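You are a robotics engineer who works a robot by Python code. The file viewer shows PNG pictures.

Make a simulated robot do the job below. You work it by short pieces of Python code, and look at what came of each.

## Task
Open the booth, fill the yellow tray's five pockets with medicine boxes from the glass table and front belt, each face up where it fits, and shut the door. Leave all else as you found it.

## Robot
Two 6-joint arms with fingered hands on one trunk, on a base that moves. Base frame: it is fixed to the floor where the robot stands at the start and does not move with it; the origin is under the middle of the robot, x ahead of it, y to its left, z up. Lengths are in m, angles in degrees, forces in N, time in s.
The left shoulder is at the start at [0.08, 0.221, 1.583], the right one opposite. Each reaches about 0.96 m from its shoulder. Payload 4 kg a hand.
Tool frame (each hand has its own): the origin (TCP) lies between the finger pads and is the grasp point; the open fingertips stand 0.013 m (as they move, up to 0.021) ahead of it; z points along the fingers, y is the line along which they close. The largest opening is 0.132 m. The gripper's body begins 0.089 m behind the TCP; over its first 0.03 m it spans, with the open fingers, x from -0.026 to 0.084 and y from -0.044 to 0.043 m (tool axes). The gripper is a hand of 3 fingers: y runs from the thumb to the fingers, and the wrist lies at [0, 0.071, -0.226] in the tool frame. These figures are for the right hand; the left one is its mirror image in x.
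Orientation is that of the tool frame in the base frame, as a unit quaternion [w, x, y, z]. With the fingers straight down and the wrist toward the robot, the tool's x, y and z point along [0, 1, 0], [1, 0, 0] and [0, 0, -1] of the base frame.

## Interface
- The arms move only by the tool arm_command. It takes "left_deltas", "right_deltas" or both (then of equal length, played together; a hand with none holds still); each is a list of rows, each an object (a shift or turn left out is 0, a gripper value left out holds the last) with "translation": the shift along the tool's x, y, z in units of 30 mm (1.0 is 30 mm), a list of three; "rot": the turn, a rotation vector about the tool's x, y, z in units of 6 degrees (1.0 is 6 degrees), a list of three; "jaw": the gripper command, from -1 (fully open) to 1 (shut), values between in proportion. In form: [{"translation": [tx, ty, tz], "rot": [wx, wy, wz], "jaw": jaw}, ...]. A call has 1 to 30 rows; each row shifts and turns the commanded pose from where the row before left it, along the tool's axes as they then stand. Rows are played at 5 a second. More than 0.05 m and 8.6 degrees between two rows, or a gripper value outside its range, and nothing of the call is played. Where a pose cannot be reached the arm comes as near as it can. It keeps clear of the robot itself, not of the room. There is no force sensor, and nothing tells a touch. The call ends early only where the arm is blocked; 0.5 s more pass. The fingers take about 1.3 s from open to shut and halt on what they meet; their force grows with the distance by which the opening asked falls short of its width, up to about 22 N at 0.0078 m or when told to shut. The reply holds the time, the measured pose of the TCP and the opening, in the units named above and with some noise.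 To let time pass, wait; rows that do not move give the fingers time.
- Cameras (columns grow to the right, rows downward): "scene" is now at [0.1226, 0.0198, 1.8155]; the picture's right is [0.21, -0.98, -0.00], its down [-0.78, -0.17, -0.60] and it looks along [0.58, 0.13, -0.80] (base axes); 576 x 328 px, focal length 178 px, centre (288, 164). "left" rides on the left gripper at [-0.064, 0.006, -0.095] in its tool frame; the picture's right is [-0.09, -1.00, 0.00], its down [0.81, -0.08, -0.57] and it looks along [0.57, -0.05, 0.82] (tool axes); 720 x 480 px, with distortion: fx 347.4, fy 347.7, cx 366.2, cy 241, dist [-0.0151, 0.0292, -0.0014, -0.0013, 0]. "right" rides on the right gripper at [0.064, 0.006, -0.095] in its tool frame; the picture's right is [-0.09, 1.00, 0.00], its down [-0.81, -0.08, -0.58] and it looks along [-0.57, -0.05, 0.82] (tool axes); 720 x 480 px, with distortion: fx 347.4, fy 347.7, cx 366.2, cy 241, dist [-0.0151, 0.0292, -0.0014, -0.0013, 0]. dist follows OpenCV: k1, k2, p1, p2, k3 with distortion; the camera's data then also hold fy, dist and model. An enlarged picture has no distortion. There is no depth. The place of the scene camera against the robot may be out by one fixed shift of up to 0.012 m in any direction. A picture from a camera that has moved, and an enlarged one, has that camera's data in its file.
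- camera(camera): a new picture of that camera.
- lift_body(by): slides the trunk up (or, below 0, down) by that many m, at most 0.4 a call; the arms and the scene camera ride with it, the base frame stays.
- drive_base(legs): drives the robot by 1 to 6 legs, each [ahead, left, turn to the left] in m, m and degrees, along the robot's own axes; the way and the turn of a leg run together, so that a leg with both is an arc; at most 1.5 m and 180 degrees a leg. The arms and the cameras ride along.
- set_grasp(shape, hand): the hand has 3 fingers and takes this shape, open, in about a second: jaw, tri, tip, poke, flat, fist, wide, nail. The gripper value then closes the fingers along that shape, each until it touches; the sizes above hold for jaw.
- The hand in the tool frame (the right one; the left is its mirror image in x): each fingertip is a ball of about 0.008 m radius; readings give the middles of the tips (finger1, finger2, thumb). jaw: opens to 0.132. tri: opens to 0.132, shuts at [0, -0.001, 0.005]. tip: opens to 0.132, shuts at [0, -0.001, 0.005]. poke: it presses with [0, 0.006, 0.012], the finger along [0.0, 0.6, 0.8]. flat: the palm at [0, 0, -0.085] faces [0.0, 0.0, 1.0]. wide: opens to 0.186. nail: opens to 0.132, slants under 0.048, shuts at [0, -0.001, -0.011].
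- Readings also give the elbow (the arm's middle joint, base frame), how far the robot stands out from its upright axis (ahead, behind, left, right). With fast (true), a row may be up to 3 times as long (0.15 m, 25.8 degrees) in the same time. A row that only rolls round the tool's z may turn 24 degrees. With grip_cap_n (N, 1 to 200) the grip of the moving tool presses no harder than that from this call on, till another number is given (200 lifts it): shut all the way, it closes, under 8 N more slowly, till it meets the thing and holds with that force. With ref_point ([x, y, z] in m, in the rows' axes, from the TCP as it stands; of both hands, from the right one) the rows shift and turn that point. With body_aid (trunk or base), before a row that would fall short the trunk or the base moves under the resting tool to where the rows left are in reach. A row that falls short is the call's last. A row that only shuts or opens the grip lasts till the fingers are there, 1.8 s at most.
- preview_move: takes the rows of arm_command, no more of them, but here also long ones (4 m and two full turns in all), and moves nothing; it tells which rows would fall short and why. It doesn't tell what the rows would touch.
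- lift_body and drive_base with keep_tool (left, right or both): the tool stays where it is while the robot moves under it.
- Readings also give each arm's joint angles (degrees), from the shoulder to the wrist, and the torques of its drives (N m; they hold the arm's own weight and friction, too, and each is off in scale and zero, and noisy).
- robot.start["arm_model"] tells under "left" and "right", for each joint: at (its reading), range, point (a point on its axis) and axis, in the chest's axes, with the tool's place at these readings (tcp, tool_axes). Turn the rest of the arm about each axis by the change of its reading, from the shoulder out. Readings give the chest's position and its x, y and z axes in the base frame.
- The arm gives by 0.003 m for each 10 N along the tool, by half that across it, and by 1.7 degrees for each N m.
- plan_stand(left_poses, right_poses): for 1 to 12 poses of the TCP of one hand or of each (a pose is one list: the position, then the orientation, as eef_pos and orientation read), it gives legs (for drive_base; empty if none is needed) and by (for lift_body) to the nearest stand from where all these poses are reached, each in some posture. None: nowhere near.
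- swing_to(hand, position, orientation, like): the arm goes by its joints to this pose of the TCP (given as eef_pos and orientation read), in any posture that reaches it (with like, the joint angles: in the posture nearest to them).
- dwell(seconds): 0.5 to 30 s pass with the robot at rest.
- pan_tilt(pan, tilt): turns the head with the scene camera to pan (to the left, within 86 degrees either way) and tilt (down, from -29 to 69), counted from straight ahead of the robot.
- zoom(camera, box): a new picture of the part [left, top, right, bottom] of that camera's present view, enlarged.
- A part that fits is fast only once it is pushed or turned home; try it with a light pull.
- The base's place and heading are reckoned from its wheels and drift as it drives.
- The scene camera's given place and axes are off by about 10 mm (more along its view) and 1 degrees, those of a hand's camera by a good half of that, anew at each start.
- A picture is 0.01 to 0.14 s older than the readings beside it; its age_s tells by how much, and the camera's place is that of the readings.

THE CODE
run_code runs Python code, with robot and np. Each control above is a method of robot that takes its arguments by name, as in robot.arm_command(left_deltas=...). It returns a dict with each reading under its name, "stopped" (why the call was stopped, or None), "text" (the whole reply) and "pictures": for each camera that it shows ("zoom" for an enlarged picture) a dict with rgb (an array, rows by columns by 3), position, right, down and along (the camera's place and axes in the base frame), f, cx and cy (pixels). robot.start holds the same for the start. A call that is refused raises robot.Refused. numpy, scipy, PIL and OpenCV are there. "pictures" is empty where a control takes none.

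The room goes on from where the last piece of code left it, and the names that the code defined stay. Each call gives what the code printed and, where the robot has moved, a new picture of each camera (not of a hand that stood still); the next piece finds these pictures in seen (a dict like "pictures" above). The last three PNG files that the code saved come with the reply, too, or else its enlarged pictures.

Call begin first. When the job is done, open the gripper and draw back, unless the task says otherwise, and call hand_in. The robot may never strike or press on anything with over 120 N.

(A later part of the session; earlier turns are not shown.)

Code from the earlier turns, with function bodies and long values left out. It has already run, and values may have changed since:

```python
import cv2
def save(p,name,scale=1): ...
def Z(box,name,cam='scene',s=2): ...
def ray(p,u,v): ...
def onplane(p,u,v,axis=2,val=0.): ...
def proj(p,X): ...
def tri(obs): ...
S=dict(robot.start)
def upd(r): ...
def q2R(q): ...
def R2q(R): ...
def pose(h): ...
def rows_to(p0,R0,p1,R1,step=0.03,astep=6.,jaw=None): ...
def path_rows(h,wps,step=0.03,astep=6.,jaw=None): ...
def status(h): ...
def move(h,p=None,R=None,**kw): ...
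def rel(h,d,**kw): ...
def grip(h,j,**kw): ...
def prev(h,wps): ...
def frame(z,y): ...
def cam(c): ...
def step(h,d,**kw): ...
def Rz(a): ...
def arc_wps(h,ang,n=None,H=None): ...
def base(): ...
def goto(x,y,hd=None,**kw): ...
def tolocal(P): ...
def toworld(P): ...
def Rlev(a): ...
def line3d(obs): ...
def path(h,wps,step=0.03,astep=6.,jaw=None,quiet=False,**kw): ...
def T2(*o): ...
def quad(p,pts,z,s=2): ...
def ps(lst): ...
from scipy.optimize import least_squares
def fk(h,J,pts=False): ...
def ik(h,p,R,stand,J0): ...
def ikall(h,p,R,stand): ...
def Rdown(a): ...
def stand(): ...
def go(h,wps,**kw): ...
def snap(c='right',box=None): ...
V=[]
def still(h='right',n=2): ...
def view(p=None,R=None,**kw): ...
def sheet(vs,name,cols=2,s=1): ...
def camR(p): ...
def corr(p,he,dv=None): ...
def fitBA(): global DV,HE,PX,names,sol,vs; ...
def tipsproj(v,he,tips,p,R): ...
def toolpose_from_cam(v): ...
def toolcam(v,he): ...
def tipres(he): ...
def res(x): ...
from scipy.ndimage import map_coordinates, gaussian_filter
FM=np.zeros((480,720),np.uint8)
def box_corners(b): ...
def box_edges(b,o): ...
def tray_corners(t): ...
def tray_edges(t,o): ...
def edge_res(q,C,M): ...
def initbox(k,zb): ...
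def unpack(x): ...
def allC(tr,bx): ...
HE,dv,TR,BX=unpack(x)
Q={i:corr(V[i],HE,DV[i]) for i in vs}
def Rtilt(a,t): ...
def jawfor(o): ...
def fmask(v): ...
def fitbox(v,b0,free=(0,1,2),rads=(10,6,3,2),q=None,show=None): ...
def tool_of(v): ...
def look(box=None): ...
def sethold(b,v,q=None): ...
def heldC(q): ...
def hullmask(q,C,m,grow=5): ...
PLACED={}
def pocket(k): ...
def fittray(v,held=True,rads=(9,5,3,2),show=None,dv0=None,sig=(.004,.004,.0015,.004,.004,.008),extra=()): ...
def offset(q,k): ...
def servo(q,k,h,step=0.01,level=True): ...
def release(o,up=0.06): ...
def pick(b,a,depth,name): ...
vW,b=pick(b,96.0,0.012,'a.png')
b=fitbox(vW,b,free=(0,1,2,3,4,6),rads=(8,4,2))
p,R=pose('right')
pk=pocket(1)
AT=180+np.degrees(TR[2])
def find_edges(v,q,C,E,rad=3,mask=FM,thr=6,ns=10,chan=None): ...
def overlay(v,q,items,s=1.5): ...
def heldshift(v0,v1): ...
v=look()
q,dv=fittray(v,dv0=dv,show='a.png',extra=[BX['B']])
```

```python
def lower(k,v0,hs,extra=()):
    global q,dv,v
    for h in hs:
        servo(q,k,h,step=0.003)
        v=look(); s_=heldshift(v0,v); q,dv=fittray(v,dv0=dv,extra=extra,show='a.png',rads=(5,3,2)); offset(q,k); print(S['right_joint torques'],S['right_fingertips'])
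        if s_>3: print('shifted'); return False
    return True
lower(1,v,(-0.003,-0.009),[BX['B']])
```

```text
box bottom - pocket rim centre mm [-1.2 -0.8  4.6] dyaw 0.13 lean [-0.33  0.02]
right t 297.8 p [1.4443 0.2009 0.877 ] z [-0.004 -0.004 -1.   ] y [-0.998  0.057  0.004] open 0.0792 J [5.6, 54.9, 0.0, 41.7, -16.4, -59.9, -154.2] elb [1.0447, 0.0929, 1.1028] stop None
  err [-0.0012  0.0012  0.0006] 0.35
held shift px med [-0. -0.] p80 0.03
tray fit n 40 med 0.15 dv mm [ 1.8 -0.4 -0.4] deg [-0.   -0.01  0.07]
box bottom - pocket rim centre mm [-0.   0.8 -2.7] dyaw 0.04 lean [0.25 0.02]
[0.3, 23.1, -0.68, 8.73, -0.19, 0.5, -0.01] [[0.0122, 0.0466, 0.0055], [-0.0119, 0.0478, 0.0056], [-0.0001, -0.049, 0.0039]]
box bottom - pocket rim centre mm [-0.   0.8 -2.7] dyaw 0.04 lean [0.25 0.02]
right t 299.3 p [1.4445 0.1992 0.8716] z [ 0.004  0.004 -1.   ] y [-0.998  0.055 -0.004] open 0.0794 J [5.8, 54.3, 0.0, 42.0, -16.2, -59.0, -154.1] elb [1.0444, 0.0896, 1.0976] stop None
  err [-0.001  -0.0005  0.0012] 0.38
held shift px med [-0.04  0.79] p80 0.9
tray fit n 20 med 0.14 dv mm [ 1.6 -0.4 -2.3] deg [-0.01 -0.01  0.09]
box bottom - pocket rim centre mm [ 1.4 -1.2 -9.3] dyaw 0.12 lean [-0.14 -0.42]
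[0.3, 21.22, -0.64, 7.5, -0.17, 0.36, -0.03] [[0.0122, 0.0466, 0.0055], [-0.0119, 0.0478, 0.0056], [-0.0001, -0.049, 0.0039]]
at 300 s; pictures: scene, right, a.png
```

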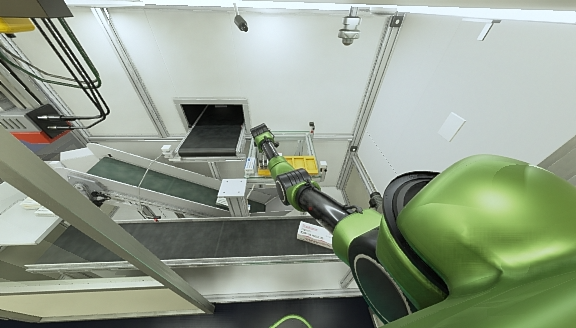

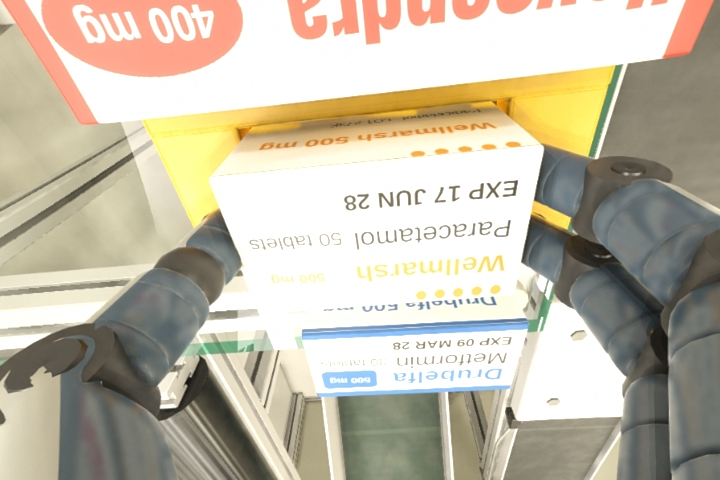

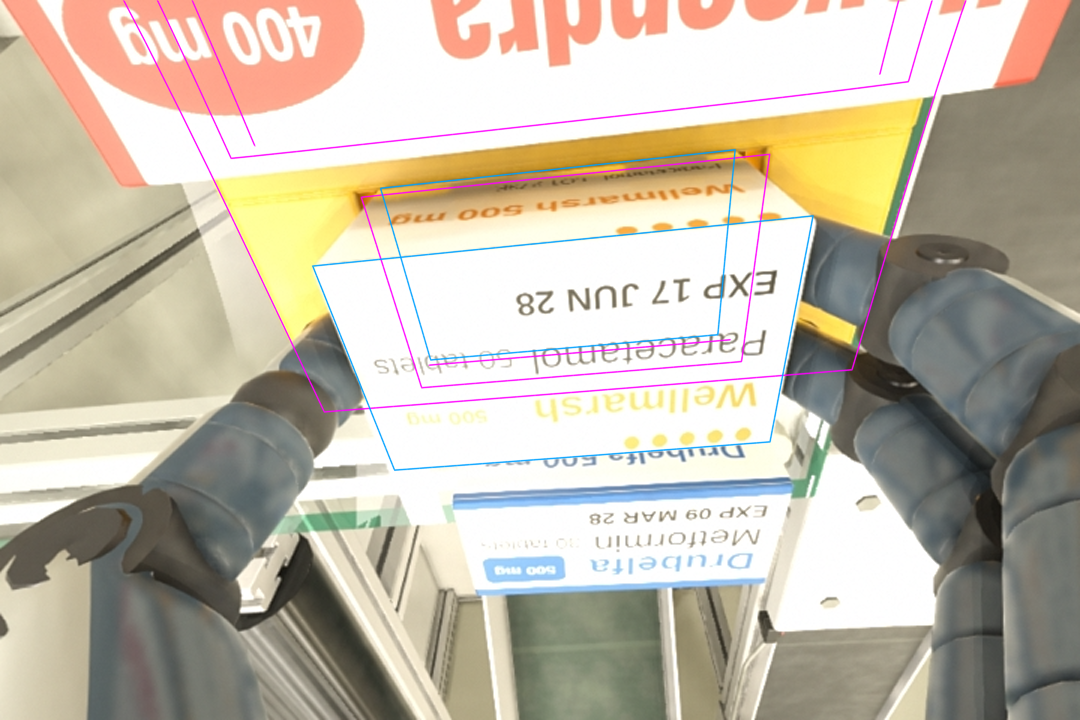

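```python
z=snap('right',[210,60,540,200]); save(z,'a.png',2)
```

```text
at 300 s; pictures: a.png
```

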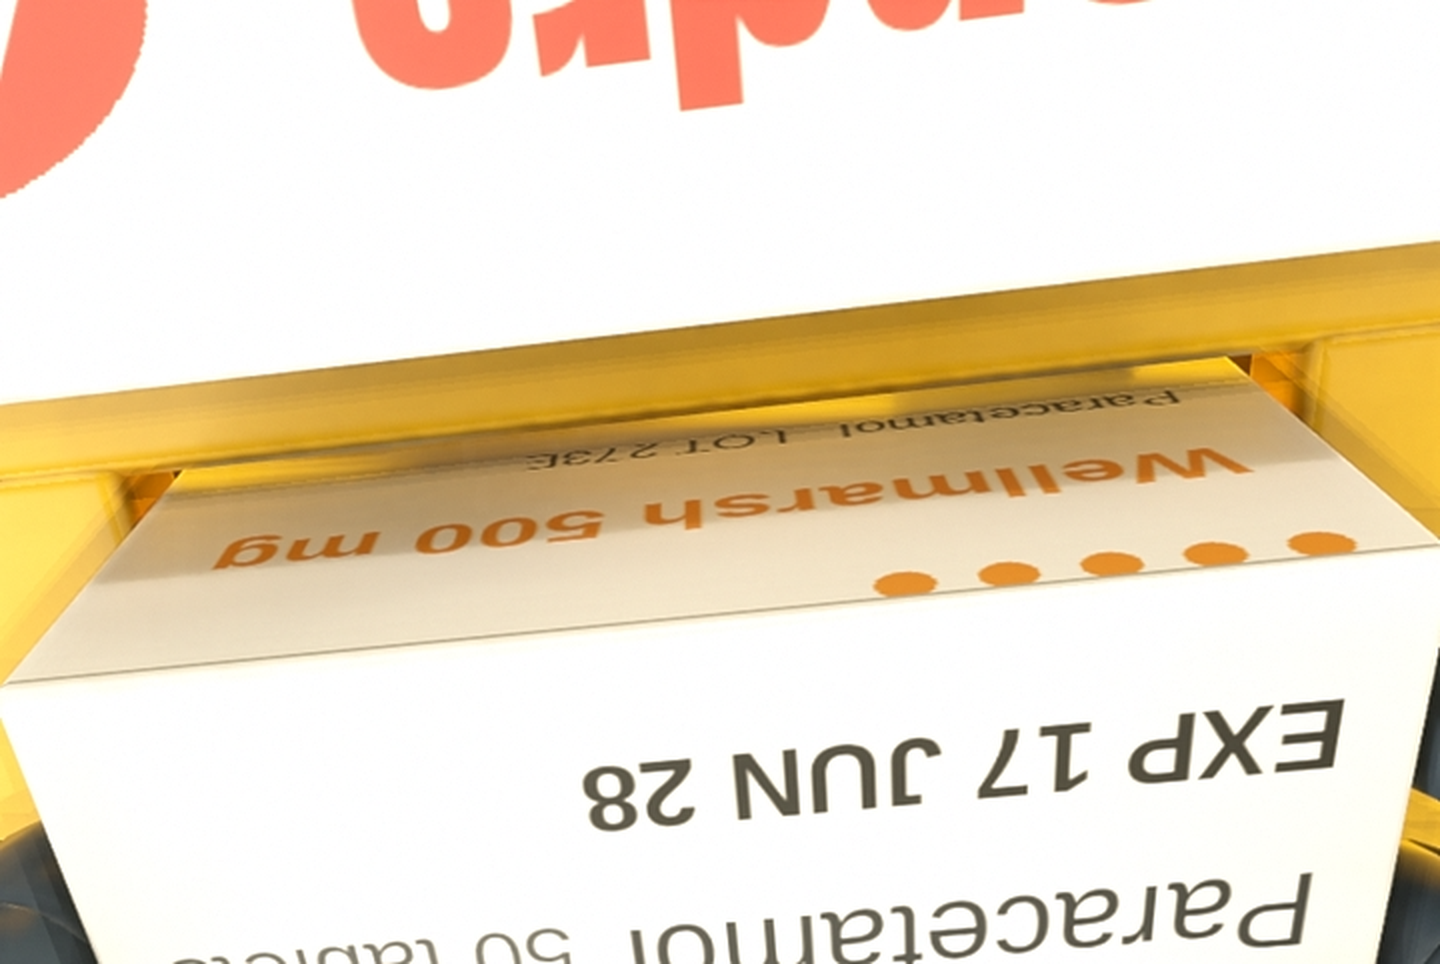

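```python
release(0.100,0.06)
pk=pocket(1); PLACED['W']=np.array([pk[0],pk[1],TR[2],0.0835,0.050,0.835,0.0435]); PLACED['H'][5]=0.835
go('right',[([1.39,0.14,0.95],Rdown(150))],jaw=jawfor(0.118))
goto(0.568,0.23); upd(robot.lift_body(by=-0.04,keep_tool='right')); print(stand())
v=look(); q,dv=fittray(v,held=False,rads=(16,9,5,3,2),show='a.png',extra=[BX['B']],sig=(.012,.012,.0015,.004,.004,.015))
```

```text
right opening 0.0995 None
right t 302.6 p [1.4436 0.1998 0.9292] z [ 0.004  0.004 -1.   ] y [-0.998  0.055 -0.004] open 0.0996 J [5.7, 55.4, 0.0, 49.6, -15.1, -67.3, -156.6] elb [1.0497, 0.0921, 1.1057] stop None
  err [-0.0023  0.0002 -0.0023] 0.0
right t 304.1 p [1.3893 0.1398 0.9513] z [ 0.001 -0.002 -1.   ] y [-0.866  0.5   -0.002] open 0.1182 J [6.7, 46.7, 0.0, 70.4, -28.6, -88.0, -138.5] elb [1.0223, 0.0771, 1.0578] stop None
  err [-0.0007 -0.0002  0.0013] 0.11
base [0.5778, 0.2326, 24.5] None out [0.793, 0.29, 0.67, 0.42]
(0.5778, 0.2341, 24.5, 1.2472)
tray fit n 48 med 0.49 dv mm [ 1.7  2.  -1.2] deg [0.   0.01 1.2 ]
at 308 s; pictures: scene, right, left, a.png
```

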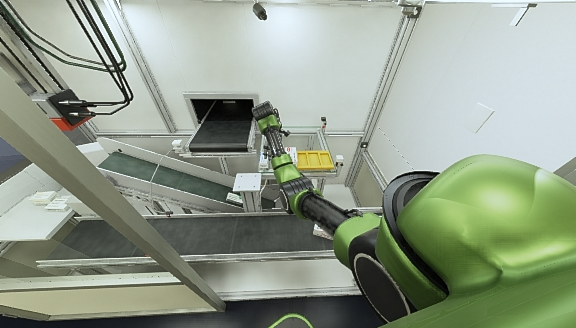

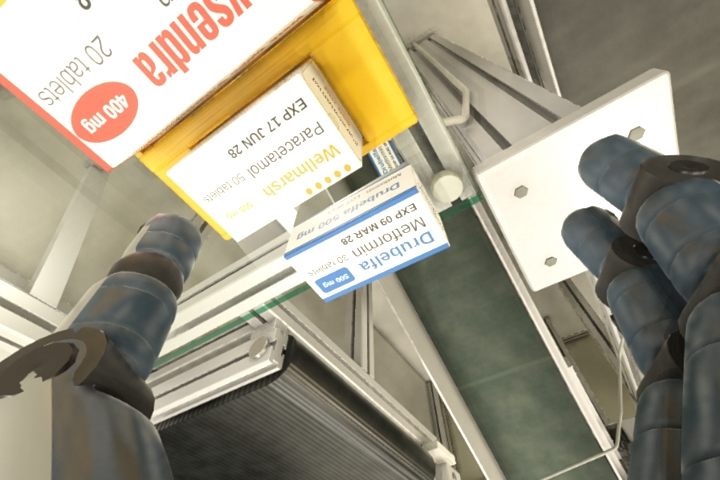

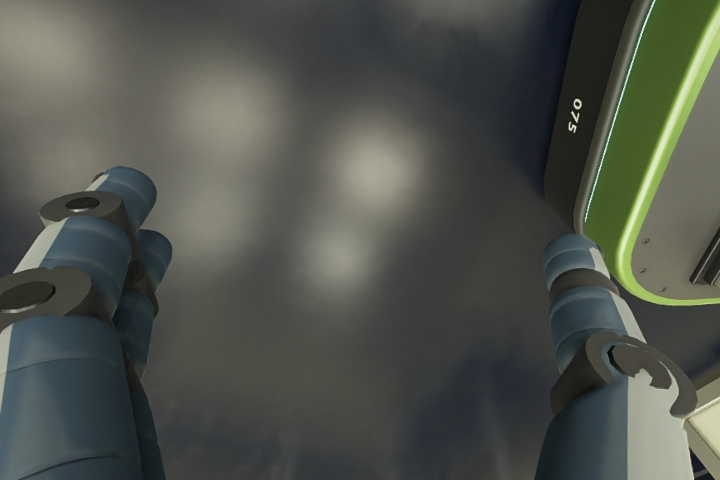

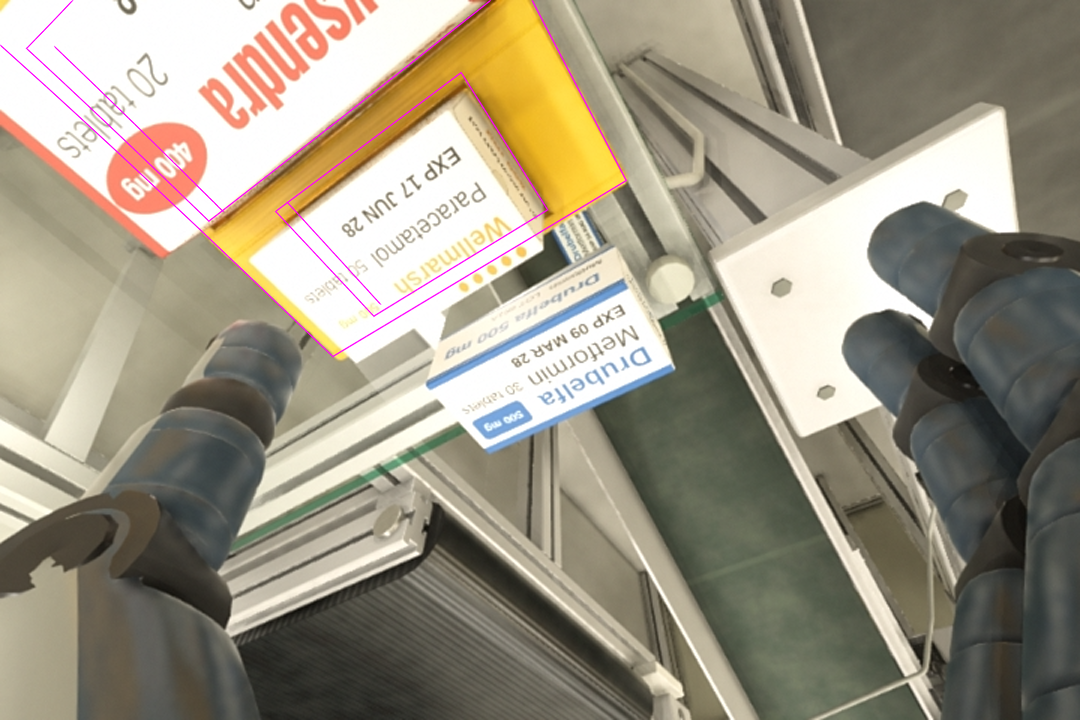

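```python
b0=BX['B'].copy(); b0[3]=0.094
b=fitbox(v,b0,free=(0,1,2),rads=(8,5,3,2))
go('right',[([b[0],b[1]-0.005,0.905],Rdown(180+np.degrees(b[2])))],step=0.02,astep=4)
v=look(); b=fitbox(v,b,free=(0,1,2,3,4),rads=(6,3,2),show='a.png')
z=snap('right',[230,110,520,300]); save(z,'b.png',1.5)
```

```text
fit n 78 med 0.76 xy [1.4399 0.2787] yaw -6.0 [ 94.   47.3 830.2  32.3]
right t 309.8 p [1.4397 0.2719 0.9056] z [ 0.     0.003 -1.   ] y [-0.995  0.105  0.   ] open 0.1182 J [5.8, 54.3, 0.0, 54.1, -16.5, -71.6, -155.1] elb [1.0512, 0.1707, 1.0606] stop None
  err [-0.0002 -0.0018  0.0006] 0.16
fit n 89 med 0.53 xy [1.4414 0.2784] yaw -5.2 [ 96.4  45.1 830.2  32.3]
at 310 s; pictures: scene, right, a.png, b.png
```

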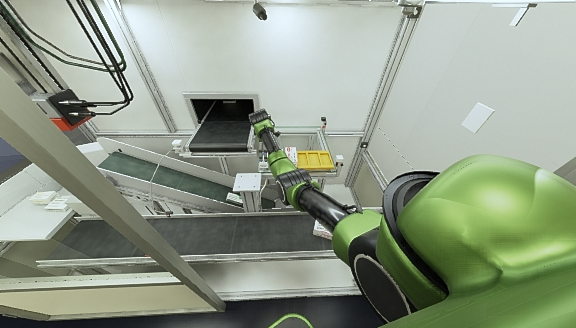

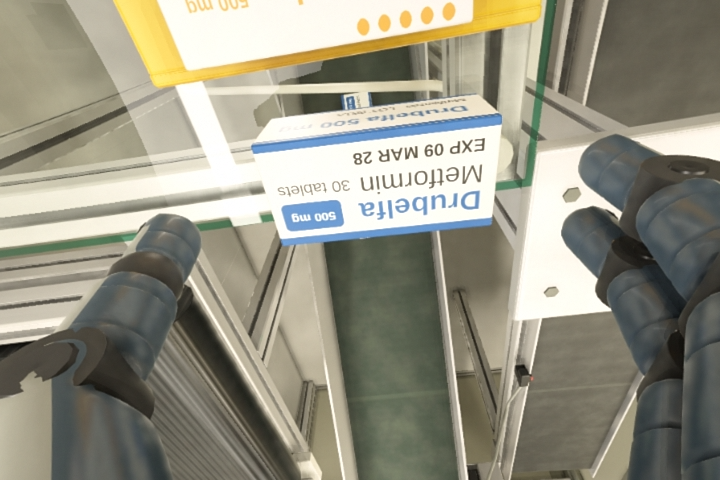

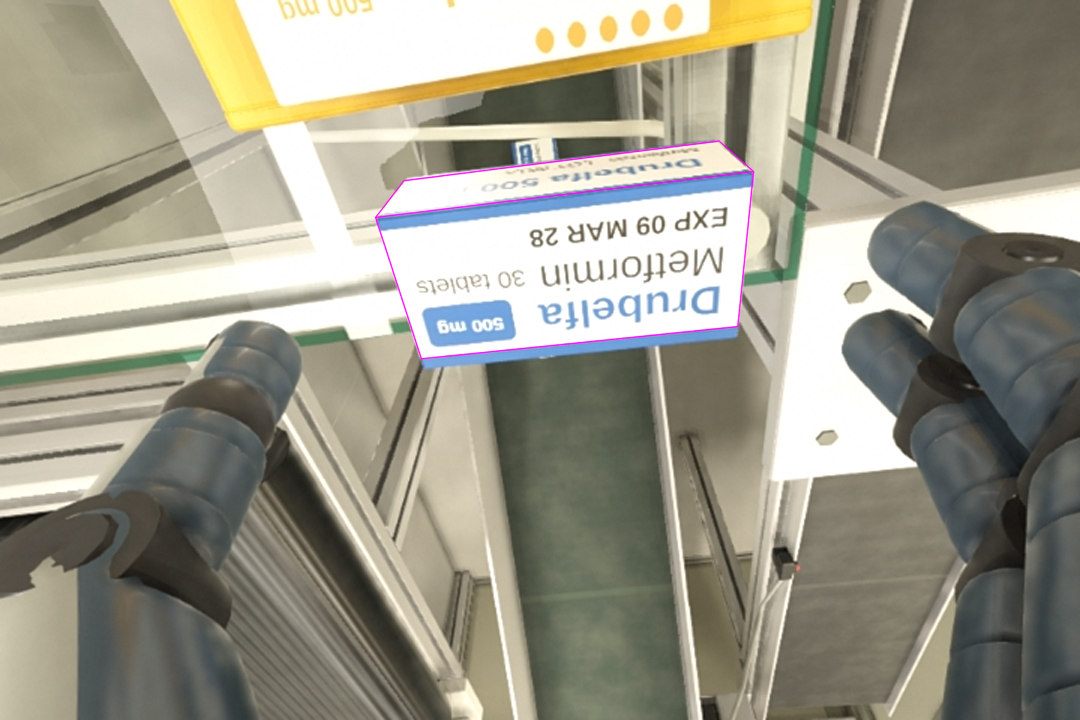

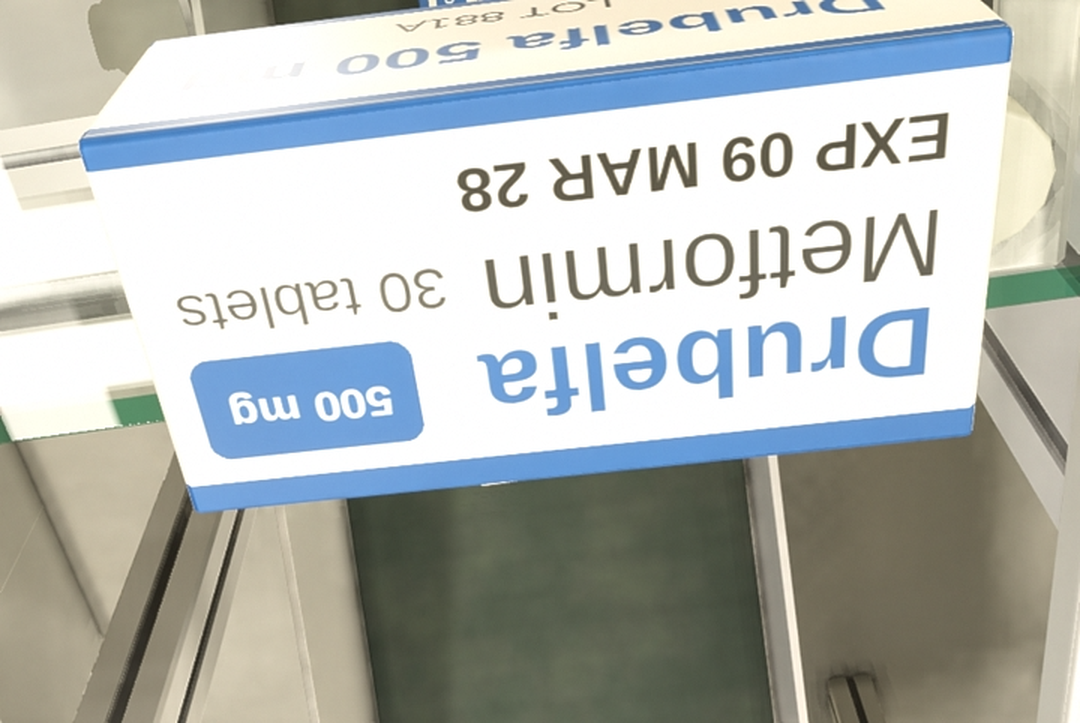

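```python
def cornerfit(v,b0,pts,s=1.,free=(0,1,2,3,4,6),show=None,q=None):
    q=q or corr(v,HE); b=np.array(b0,float); pts=(np.array(pts,float)+0.5)/s-0.5; free=list(free)
    uv=proj(q,box_corners(b)); idx=[int(np.argmin(np.linalg.norm(uv[:4]-p,axis=1))) for p in pts[:4]]+[4+int(np.argmin(np.linalg.norm(uv[4:]-p,axis=1))) for p in pts[4:]]
    def f(x):
        bb=b.copy(); bb[free]=x; return (proj(q,box_corners(bb)[idx])-pts).ravel()
    so=least_squares(f,b[free],x_scale='jac'); b[free]=so.x
    print('corner fit',idx,'rms',np.sqrt(np.mean(so.fun**2)).round(2),'xy',b[:2],'yaw',np.degrees(b[2]).round(1),(b[3:]*1000).round(1))
    if show: save({'rgb':overlay(v,q,[(box_corners(b),box_edges(b,q['position']))])},show)
    return b
b=cornerfit(v,b,[(376,218),(753,171),(738,337),(425,368),(407,180),(722,141)],1.5)
b2=cornerfit(v,b,[(376,218),(753,171),(738,337),(425,368),(407,180),(722,141)],1.5,free=(0,1,2,3,4,5,6)) if 0 else None
for n,(a,c,d) in dict(NR=((1056,635),(942,527),None),NL=((1137,674),(1060,560),None),FR=((912,757),(831,697),None),FL=((985,784),(934,720),None)).items(): print(n,T2((Q[1],*a,2),(Q[2],*c,2)))
```

```text
corner fit [3, 2, 1, 0, 7, 6] rms 0.7 xy [1.4412 0.2804] yaw -5.2 [ 96.3  48.8 830.2  32.3]
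NR (array([1.39  , 0.2585, 0.8667]), array([0.0001, 0.0001]))
NL (array([1.3949, 0.3059, 0.8663]), array([0.0006, 0.0006]))
FR (array([1.4865, 0.252 , 0.8655]), array([0.0003, 0.0003]))
FL (array([1.4991, 0.3057, 0.8592]), array([0.0004, 0.0004]))
at 310 s; pictures: none, as the robot has not moved
```

```python
b[5]=0.833; b=cornerfit(v,b,[(376,218),(753,171),(738,337),(425,368),(407,180),(722,141)],1.5)
R=Rdown(180+np.degrees(b[2])); top=b[5]+b[6]
path('right',[([b[0],b[1],top+0.025],R)],step=0.01,quiet=True)
v=look(); bb=fitbox(v,b,rads=(4,2)); 
path('right',[([b[0],b[1],top-0.010+0.005],R)],step=0.008)
v=look(); bb=fitbox(v,b,rads=(5,3,2),show='b.png'); print(tool_of(v)[0],S['right_fingertips'])
```

```text
corner fit [3, 2, 1, 0, 7, 6] rms 0.7 xy [1.441  0.2793] yaw -5.2 [ 94.7  47.9 833.   31.7]
fit n 79 med 0.56 xy [1.4415 0.2788] yaw -5.6 [ 94.7  47.9 833.   31.7]
right t 313.0 p [1.4405 0.2785 0.8577] z [-0.001 -0.001 -1.   ] y [-0.996  0.089  0.001] open 0.1182 J [5.5, 53.4, 0.0, 48.3, -17.0, -65.3, -153.6] elb [1.0436, 0.172, 1.0588] stop None
  err [-0.0005 -0.0008 -0.002 ] 0.18
fit n 60 med 0.48 xy [1.4403 0.2791] yaw -6.3 [ 94.7  47.9 833.   31.7]
[1.4418 0.2784 0.8599] [[0.0124, 0.0674, 0.0048], [-0.012, 0.0675, 0.0046], [-0.0002, -0.0678, 0.0032]]
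at 314 s; pictures: scene, right, b.png
```

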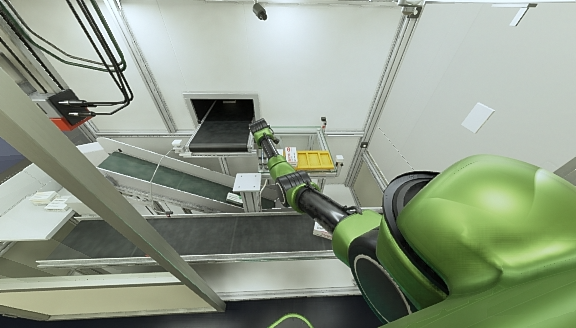

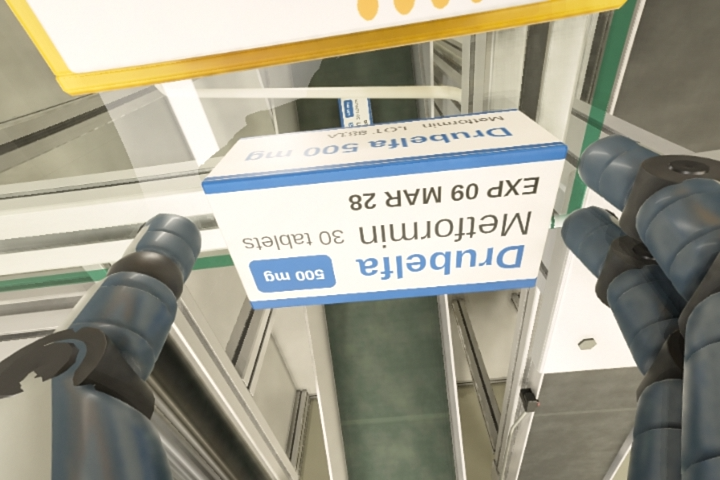

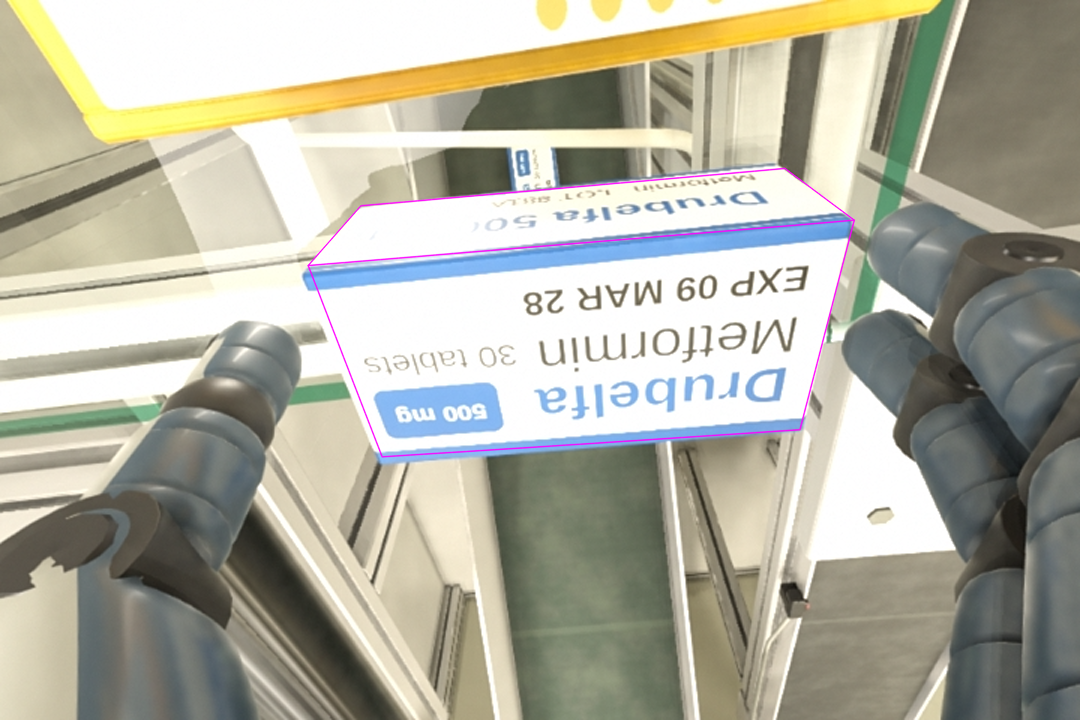

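```python
grip('right',1,grip_cap_n=10); print(S['right_fingertips']); upd(robot.dwell(seconds=0.5))
vB=look(); save(vB,'a.png',2)
```

```text
right opening 0.0886 None
[[0.0128, 0.0527, 0.0056], [-0.0126, 0.0533, 0.0055], [-0.0003, -0.0529, 0.004]]
at 317 s; pictures: scene, right, a.png
```

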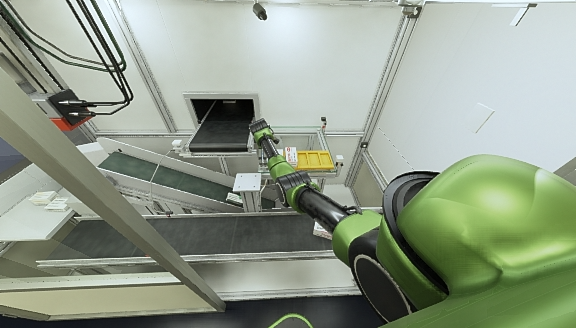

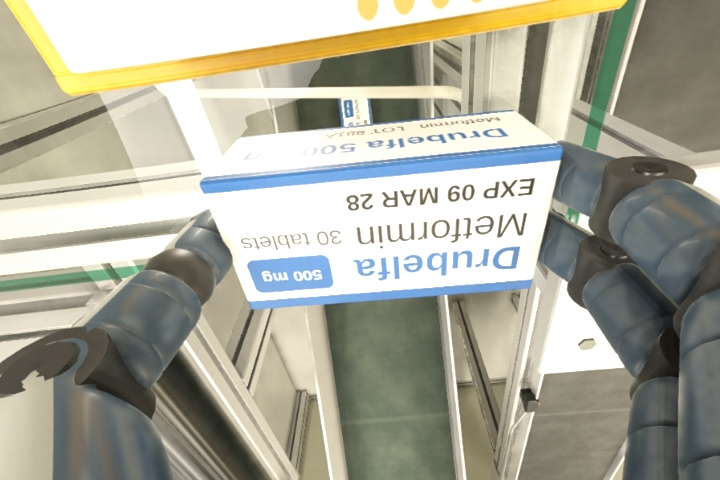

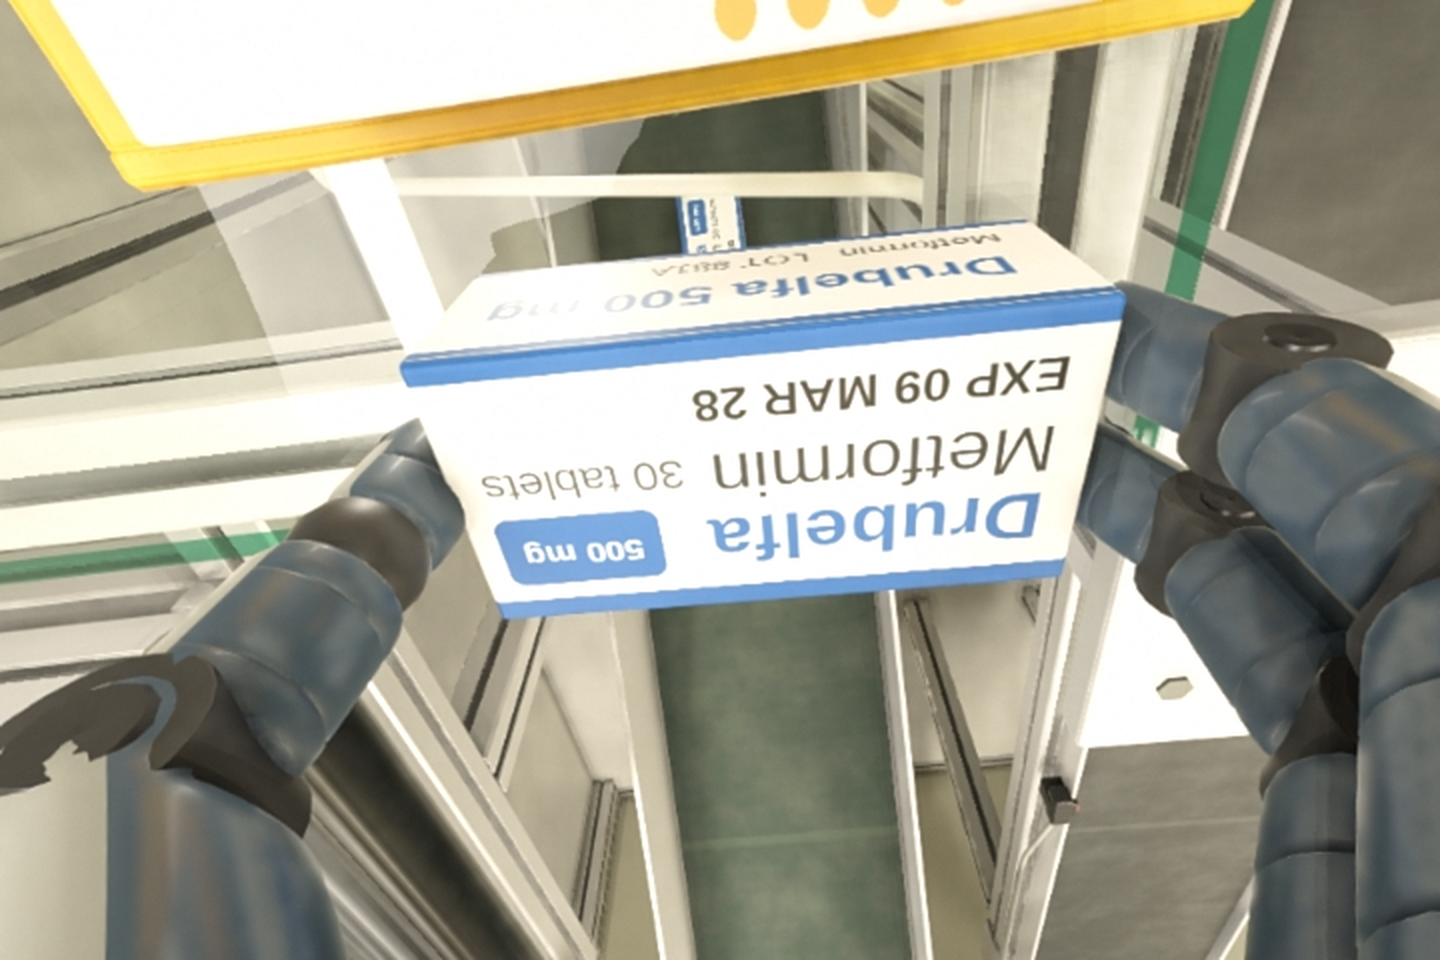

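```python
b=cornerfit(vB,b,[(399,362),(1126,287),(1061,574),(504,620),(482,273),(1028,220)],2); sethold(b,vB)
p,R=pose('right'); path('right',[(p+[0,0,0.03],None)],step=0.01,quiet=True)
go('right',[(p+[0,0,0.08],None)],step=0.015)
goto(0.560,0.0,25)
v=look(); heldshift(vB,v); q,dv=fittray(v,rads=(20,12,6,3,2),show='a.png',sig=(.015,.015,.0015,.004,.004,.02)); print(stand())
```

```text
corner fit [3, 2, 1, 0, 7, 6] rms 1.09 xy [1.4415 0.2777] yaw -5.4 [ 91.8  47.3 833.   34.5]
right t 319.2 p [1.4411 0.277  0.9383] z [-0.001 -0.001 -1.   ] y [-0.996  0.089  0.001] open 0.0885 J [5.6, 56.6, 0.0, 55.4, -15.8, -75.0, -156.8] elb [1.0562, 0.1716, 1.0745] stop None
  err [-0.0007 -0.0014 -0.0015] 0.0
base [0.5565, -0.0078, 24.9] None out [0.879, 0.29, 0.67, 0.399]
held shift px med [-0.03  0.02] p80 0.05
tray fit n 92 med 0.42 dv mm [-1.2 -9.  -0.1] deg [-0.01 -0.02  0.29]
(0.561, -0.0075, 24.9, 1.2468)
at 322 s; pictures: scene, right, left, a.png
```

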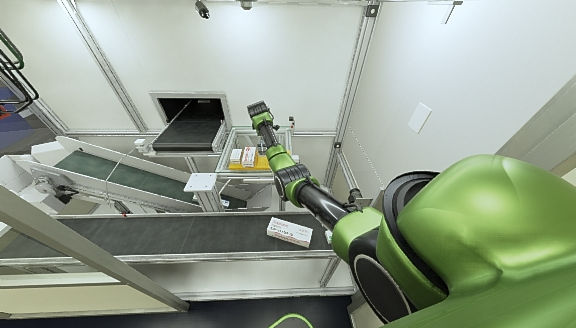

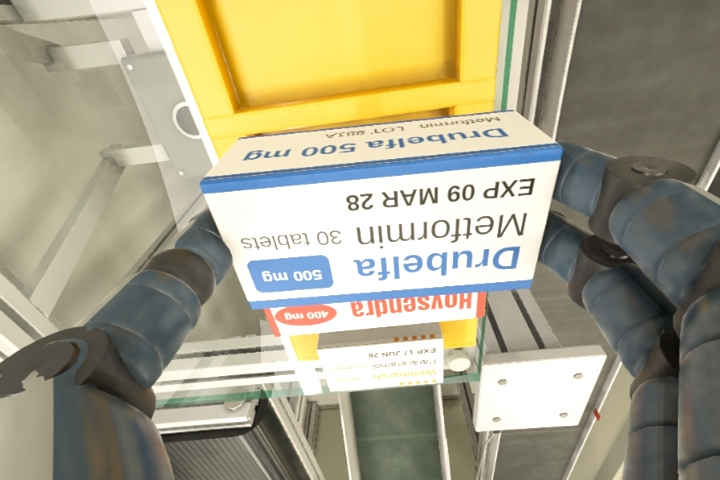

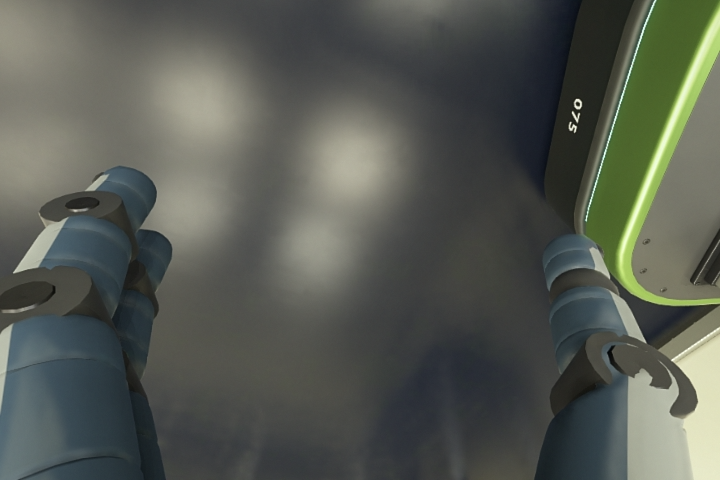

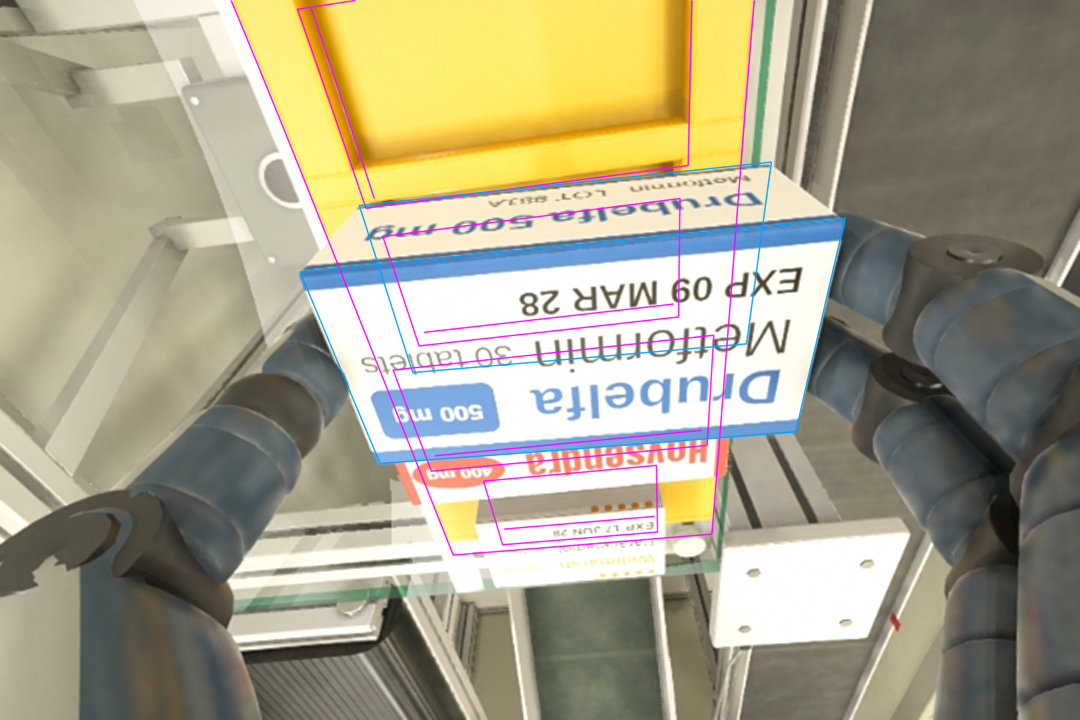

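```python
b[3]=0.0928
b=cornerfit(vB,b,[(399,362),(1126,287),(1061,574),(504,620),(482,273),(1028,220)],2,free=(0,1,2,4,5,6)); sethold(b,vB)
q0=corr(v,HE); C=tray_corners(TR)[32:36]
a1=onplane(q0,356/1.5,168/1.5,2,TR[3]); a2=onplane(q0,688/1.5,120/1.5,2,TR[3]); print(a1,a2,C[0],C[1])
d=(C[0]+C[1]-a1-a2)/2; print(d)
q,dv=fittray(v,rads=(6,4,3,2),show='a.png',dv0=np.r_[d[:2],0,0,0,0],sig=(.01,.01,.0015,.004,.004,.02))
```

```text
corner fit [3, 2, 1, 0, 7, 6] rms 1.09 xy [1.4416 0.2784] yaw -5.4 [ 92.8  47.9 831.7  34.8]
[1.4935 0.0175 0.8439] [1.38   0.0237 0.8439] [1.4943 0.0224 0.8439] [1.3794 0.0289 0.8439]
[0.0001 0.005  0.    ]
tray fit n 124 med 0.38 dv mm [-0.4  4.5 -0.1] deg [-0.03 -0.01  0.19]
at 322 s; pictures: a.png
```

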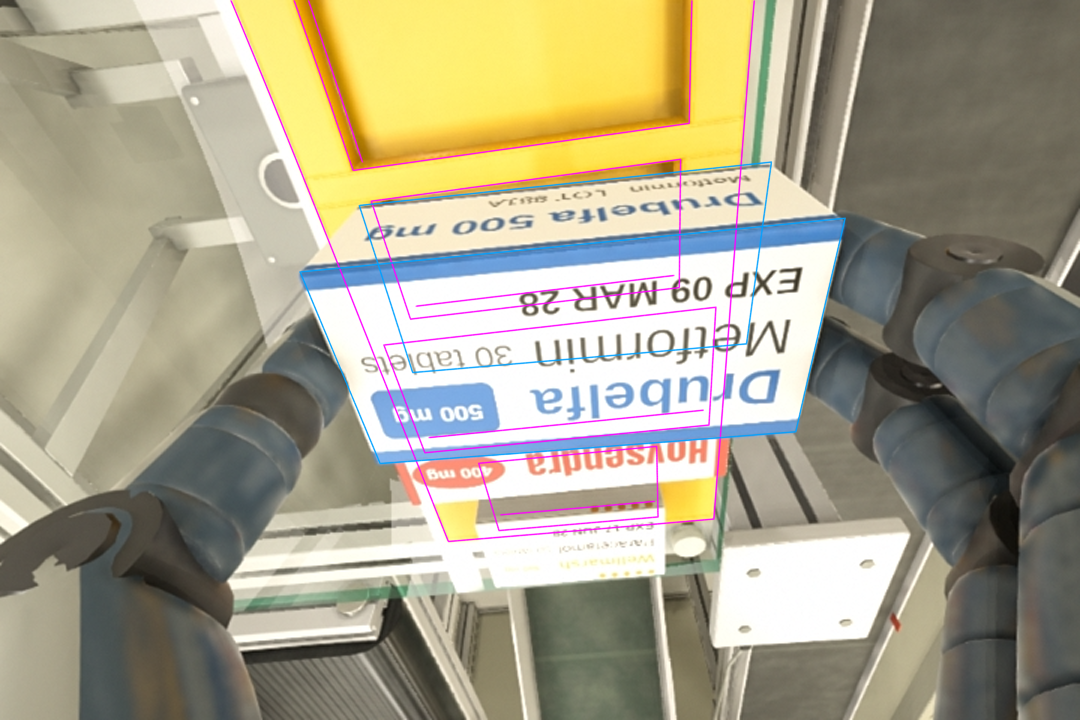

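```python
def reregister(dv,q):
    global TR
    o=q['position']; R=Rz(-np.degrees(dv[5]))[:2,:2]; o0=o[:2]-dv[:2]
    def f(b): b=np.array(b,float); b[:2]=R@(b[:2]-o[:2])+o0; b[2]-=dv[5]; return b
    TR=f(TR)
    for D in (BX,PLACED):
        for k in D: D[k]=f(D[k])
TR_old=TR.copy(); reregister(dv,q); print(pocket(5),pocket(4),pocket(3),np.degrees(TR[2]))
print('knob',T2((Q[0],110,224,1),(Q[5],132,133,1)))
print('black',T2((Q[1],23,102,1),(Q[5],203,181,1)),T2((Q[1],22,82,1),(Q[5],199,161,1)))
save({'rgb':V[5]['rgb'][100:260,60:260]},'a.png',5); save({'rgb':V[0]['rgb'][180:340,40:240]},'b.png',5)
```

```text
[ 1.4317 -0.0757  0.8439] [ 1.4357 -0.0086  0.8439] [1.4396 0.0567 0.8439] -3.385621595809114
knob (array([ 1.3431, -0.1335,  0.8684]), array([0.0002, 0.0002]))
black (array([ 1.3878, -0.1179,  0.8318]), array([0.0006, 0.0006])) (array([ 1.3745, -0.118 ,  0.8305]), array([0.0006, 0.0006]))
at 322 s; pictures: a.png, b.png
```

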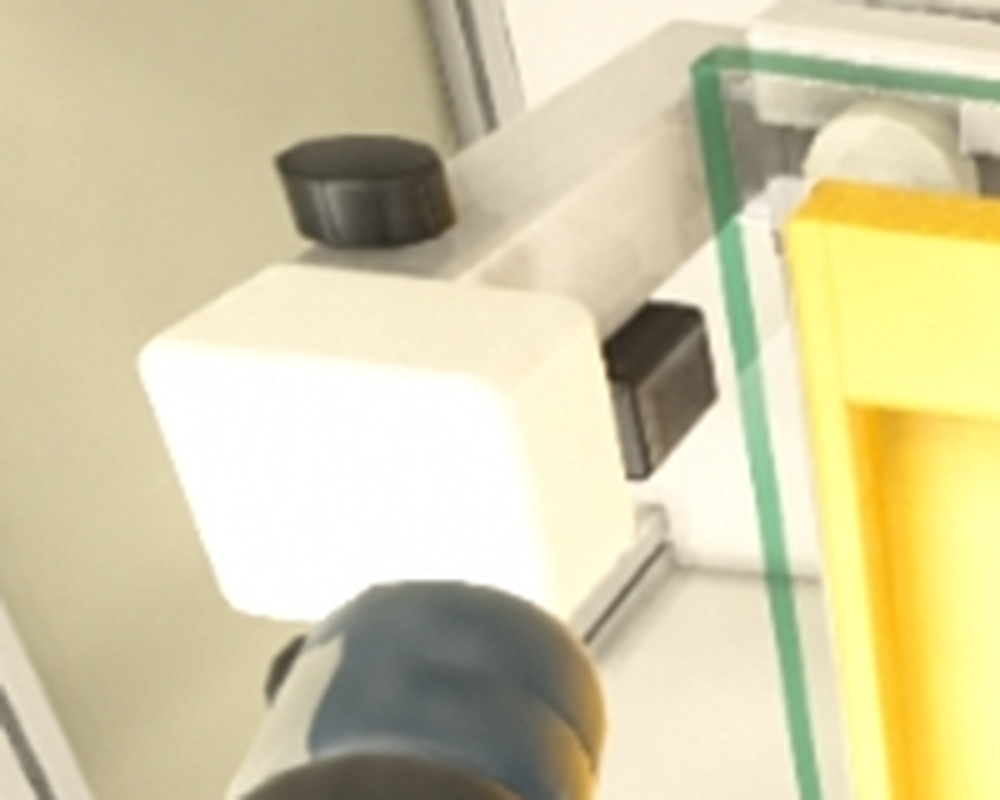

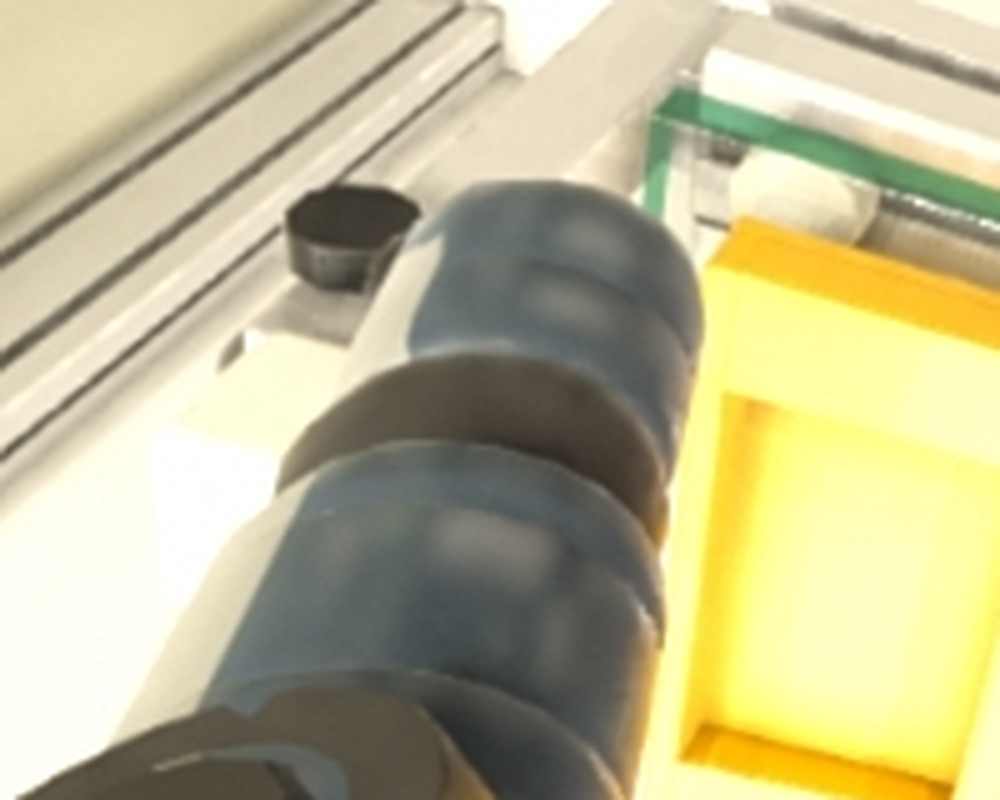

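```python
X,e=T2((Q[5],60+145/5,100+350/5,1),(Q[0],40+155/5,180+435/5,1)); print('cap top NR',X,e)
for u,w in ((500,385),(555,610),(240,610)): print(onplane(Q[5],60+u/5,100+w/5,2,X[2]))
print('pocket5 old frame',tray_corners(TR_old)[40:44].mean(0))
pk=pocket(5); AT=180+np.degrees(TR[2])
for z in (0.93,0.86): print(ik('right',[pk[0],pk[1],z],Rdown(AT),stand(),S['right_joint angles']))
```

```text
cap top NR [ 1.3467 -0.1318  0.9094] [0.0002 0.0002]
[ 1.3478 -0.1003  0.9094]
[ 1.3729 -0.1017  0.9094]
[ 1.3752 -0.1334  0.9094]
pocket5 old frame [ 1.4315 -0.0711  0.8439]
(array([  15.5948,   52.1459,    0.    ,   62.3391,   -8.4385,  -75.4523,
       -168.1174]), np.float64(1.35817500960944e-09))
(array([  15.6008,   48.6817,    0.    ,   57.0417,   -8.8855,  -66.7893,
       -166.7315]), np.float64(1.8965260911106407e-11))
at 322 s; pictures: none, as the robot has not moved
```

```python
go('right',[([pk[0],pk[1]+0.002,0.925],Rdown(AT))],step=0.015)
v=look(); heldshift(vB,v); q,dv=fittray(v,show='b.png',rads=(6,4,2)); servo(q,5,0.022,step=0.007)
v=look(); q,dv=fittray(v,dv0=dv,show='a.png',rads=(5,3,2)); offset(q,5)
zs=snap('scene',[225,130,315,180]); save(zs,'c.png',2)
```

```text
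right t 324.3 p [ 1.4295 -0.0731  0.9233] z [-0.002 -0.004 -1.   ] y [-0.998  0.059  0.001] open 0.0884 J [15.5, 51.2, 0.0, 63.3, -8.5, -75.5, -168.0] elb [1.0361, -0.1267, 1.0428] stop None
  err [-0.0022  0.0006 -0.0017] 0.26
held shift px med [-0.05  0.03] p80 0.06
tray fit n 152 med 0.36 dv mm [ 1.   0.9 -1.4] deg [-0.39  0.    0.14]
box bottom - pocket rim centre mm [-0.3  2.1 50.5] dyaw -0.13 lean [0.02 0.45]
right t 326.2 p [ 1.4315 -0.0762  0.8943] z [-0.004  0.004 -1.   ] y [-0.998  0.059  0.004] open 0.0884 J [15.9, 49.6, 0.0, 61.6, -8.1, -72.1, -167.6] elb [1.0309, -0.128, 1.0329] stop None
  err [-0.0004 -0.0006  0.0003] 0.35
tray fit n 256 med 0.34 dv mm [ 1.4 -1.1 -1.3] deg [-0.19  0.21  0.04]
box bottom - pocket rim centre mm [ 0.3 -1.8 23.1] dyaw -0.07 lean [ 0.27 -0.02]
at 327 s; pictures: scene, right, b.png, a.png, c.png
```

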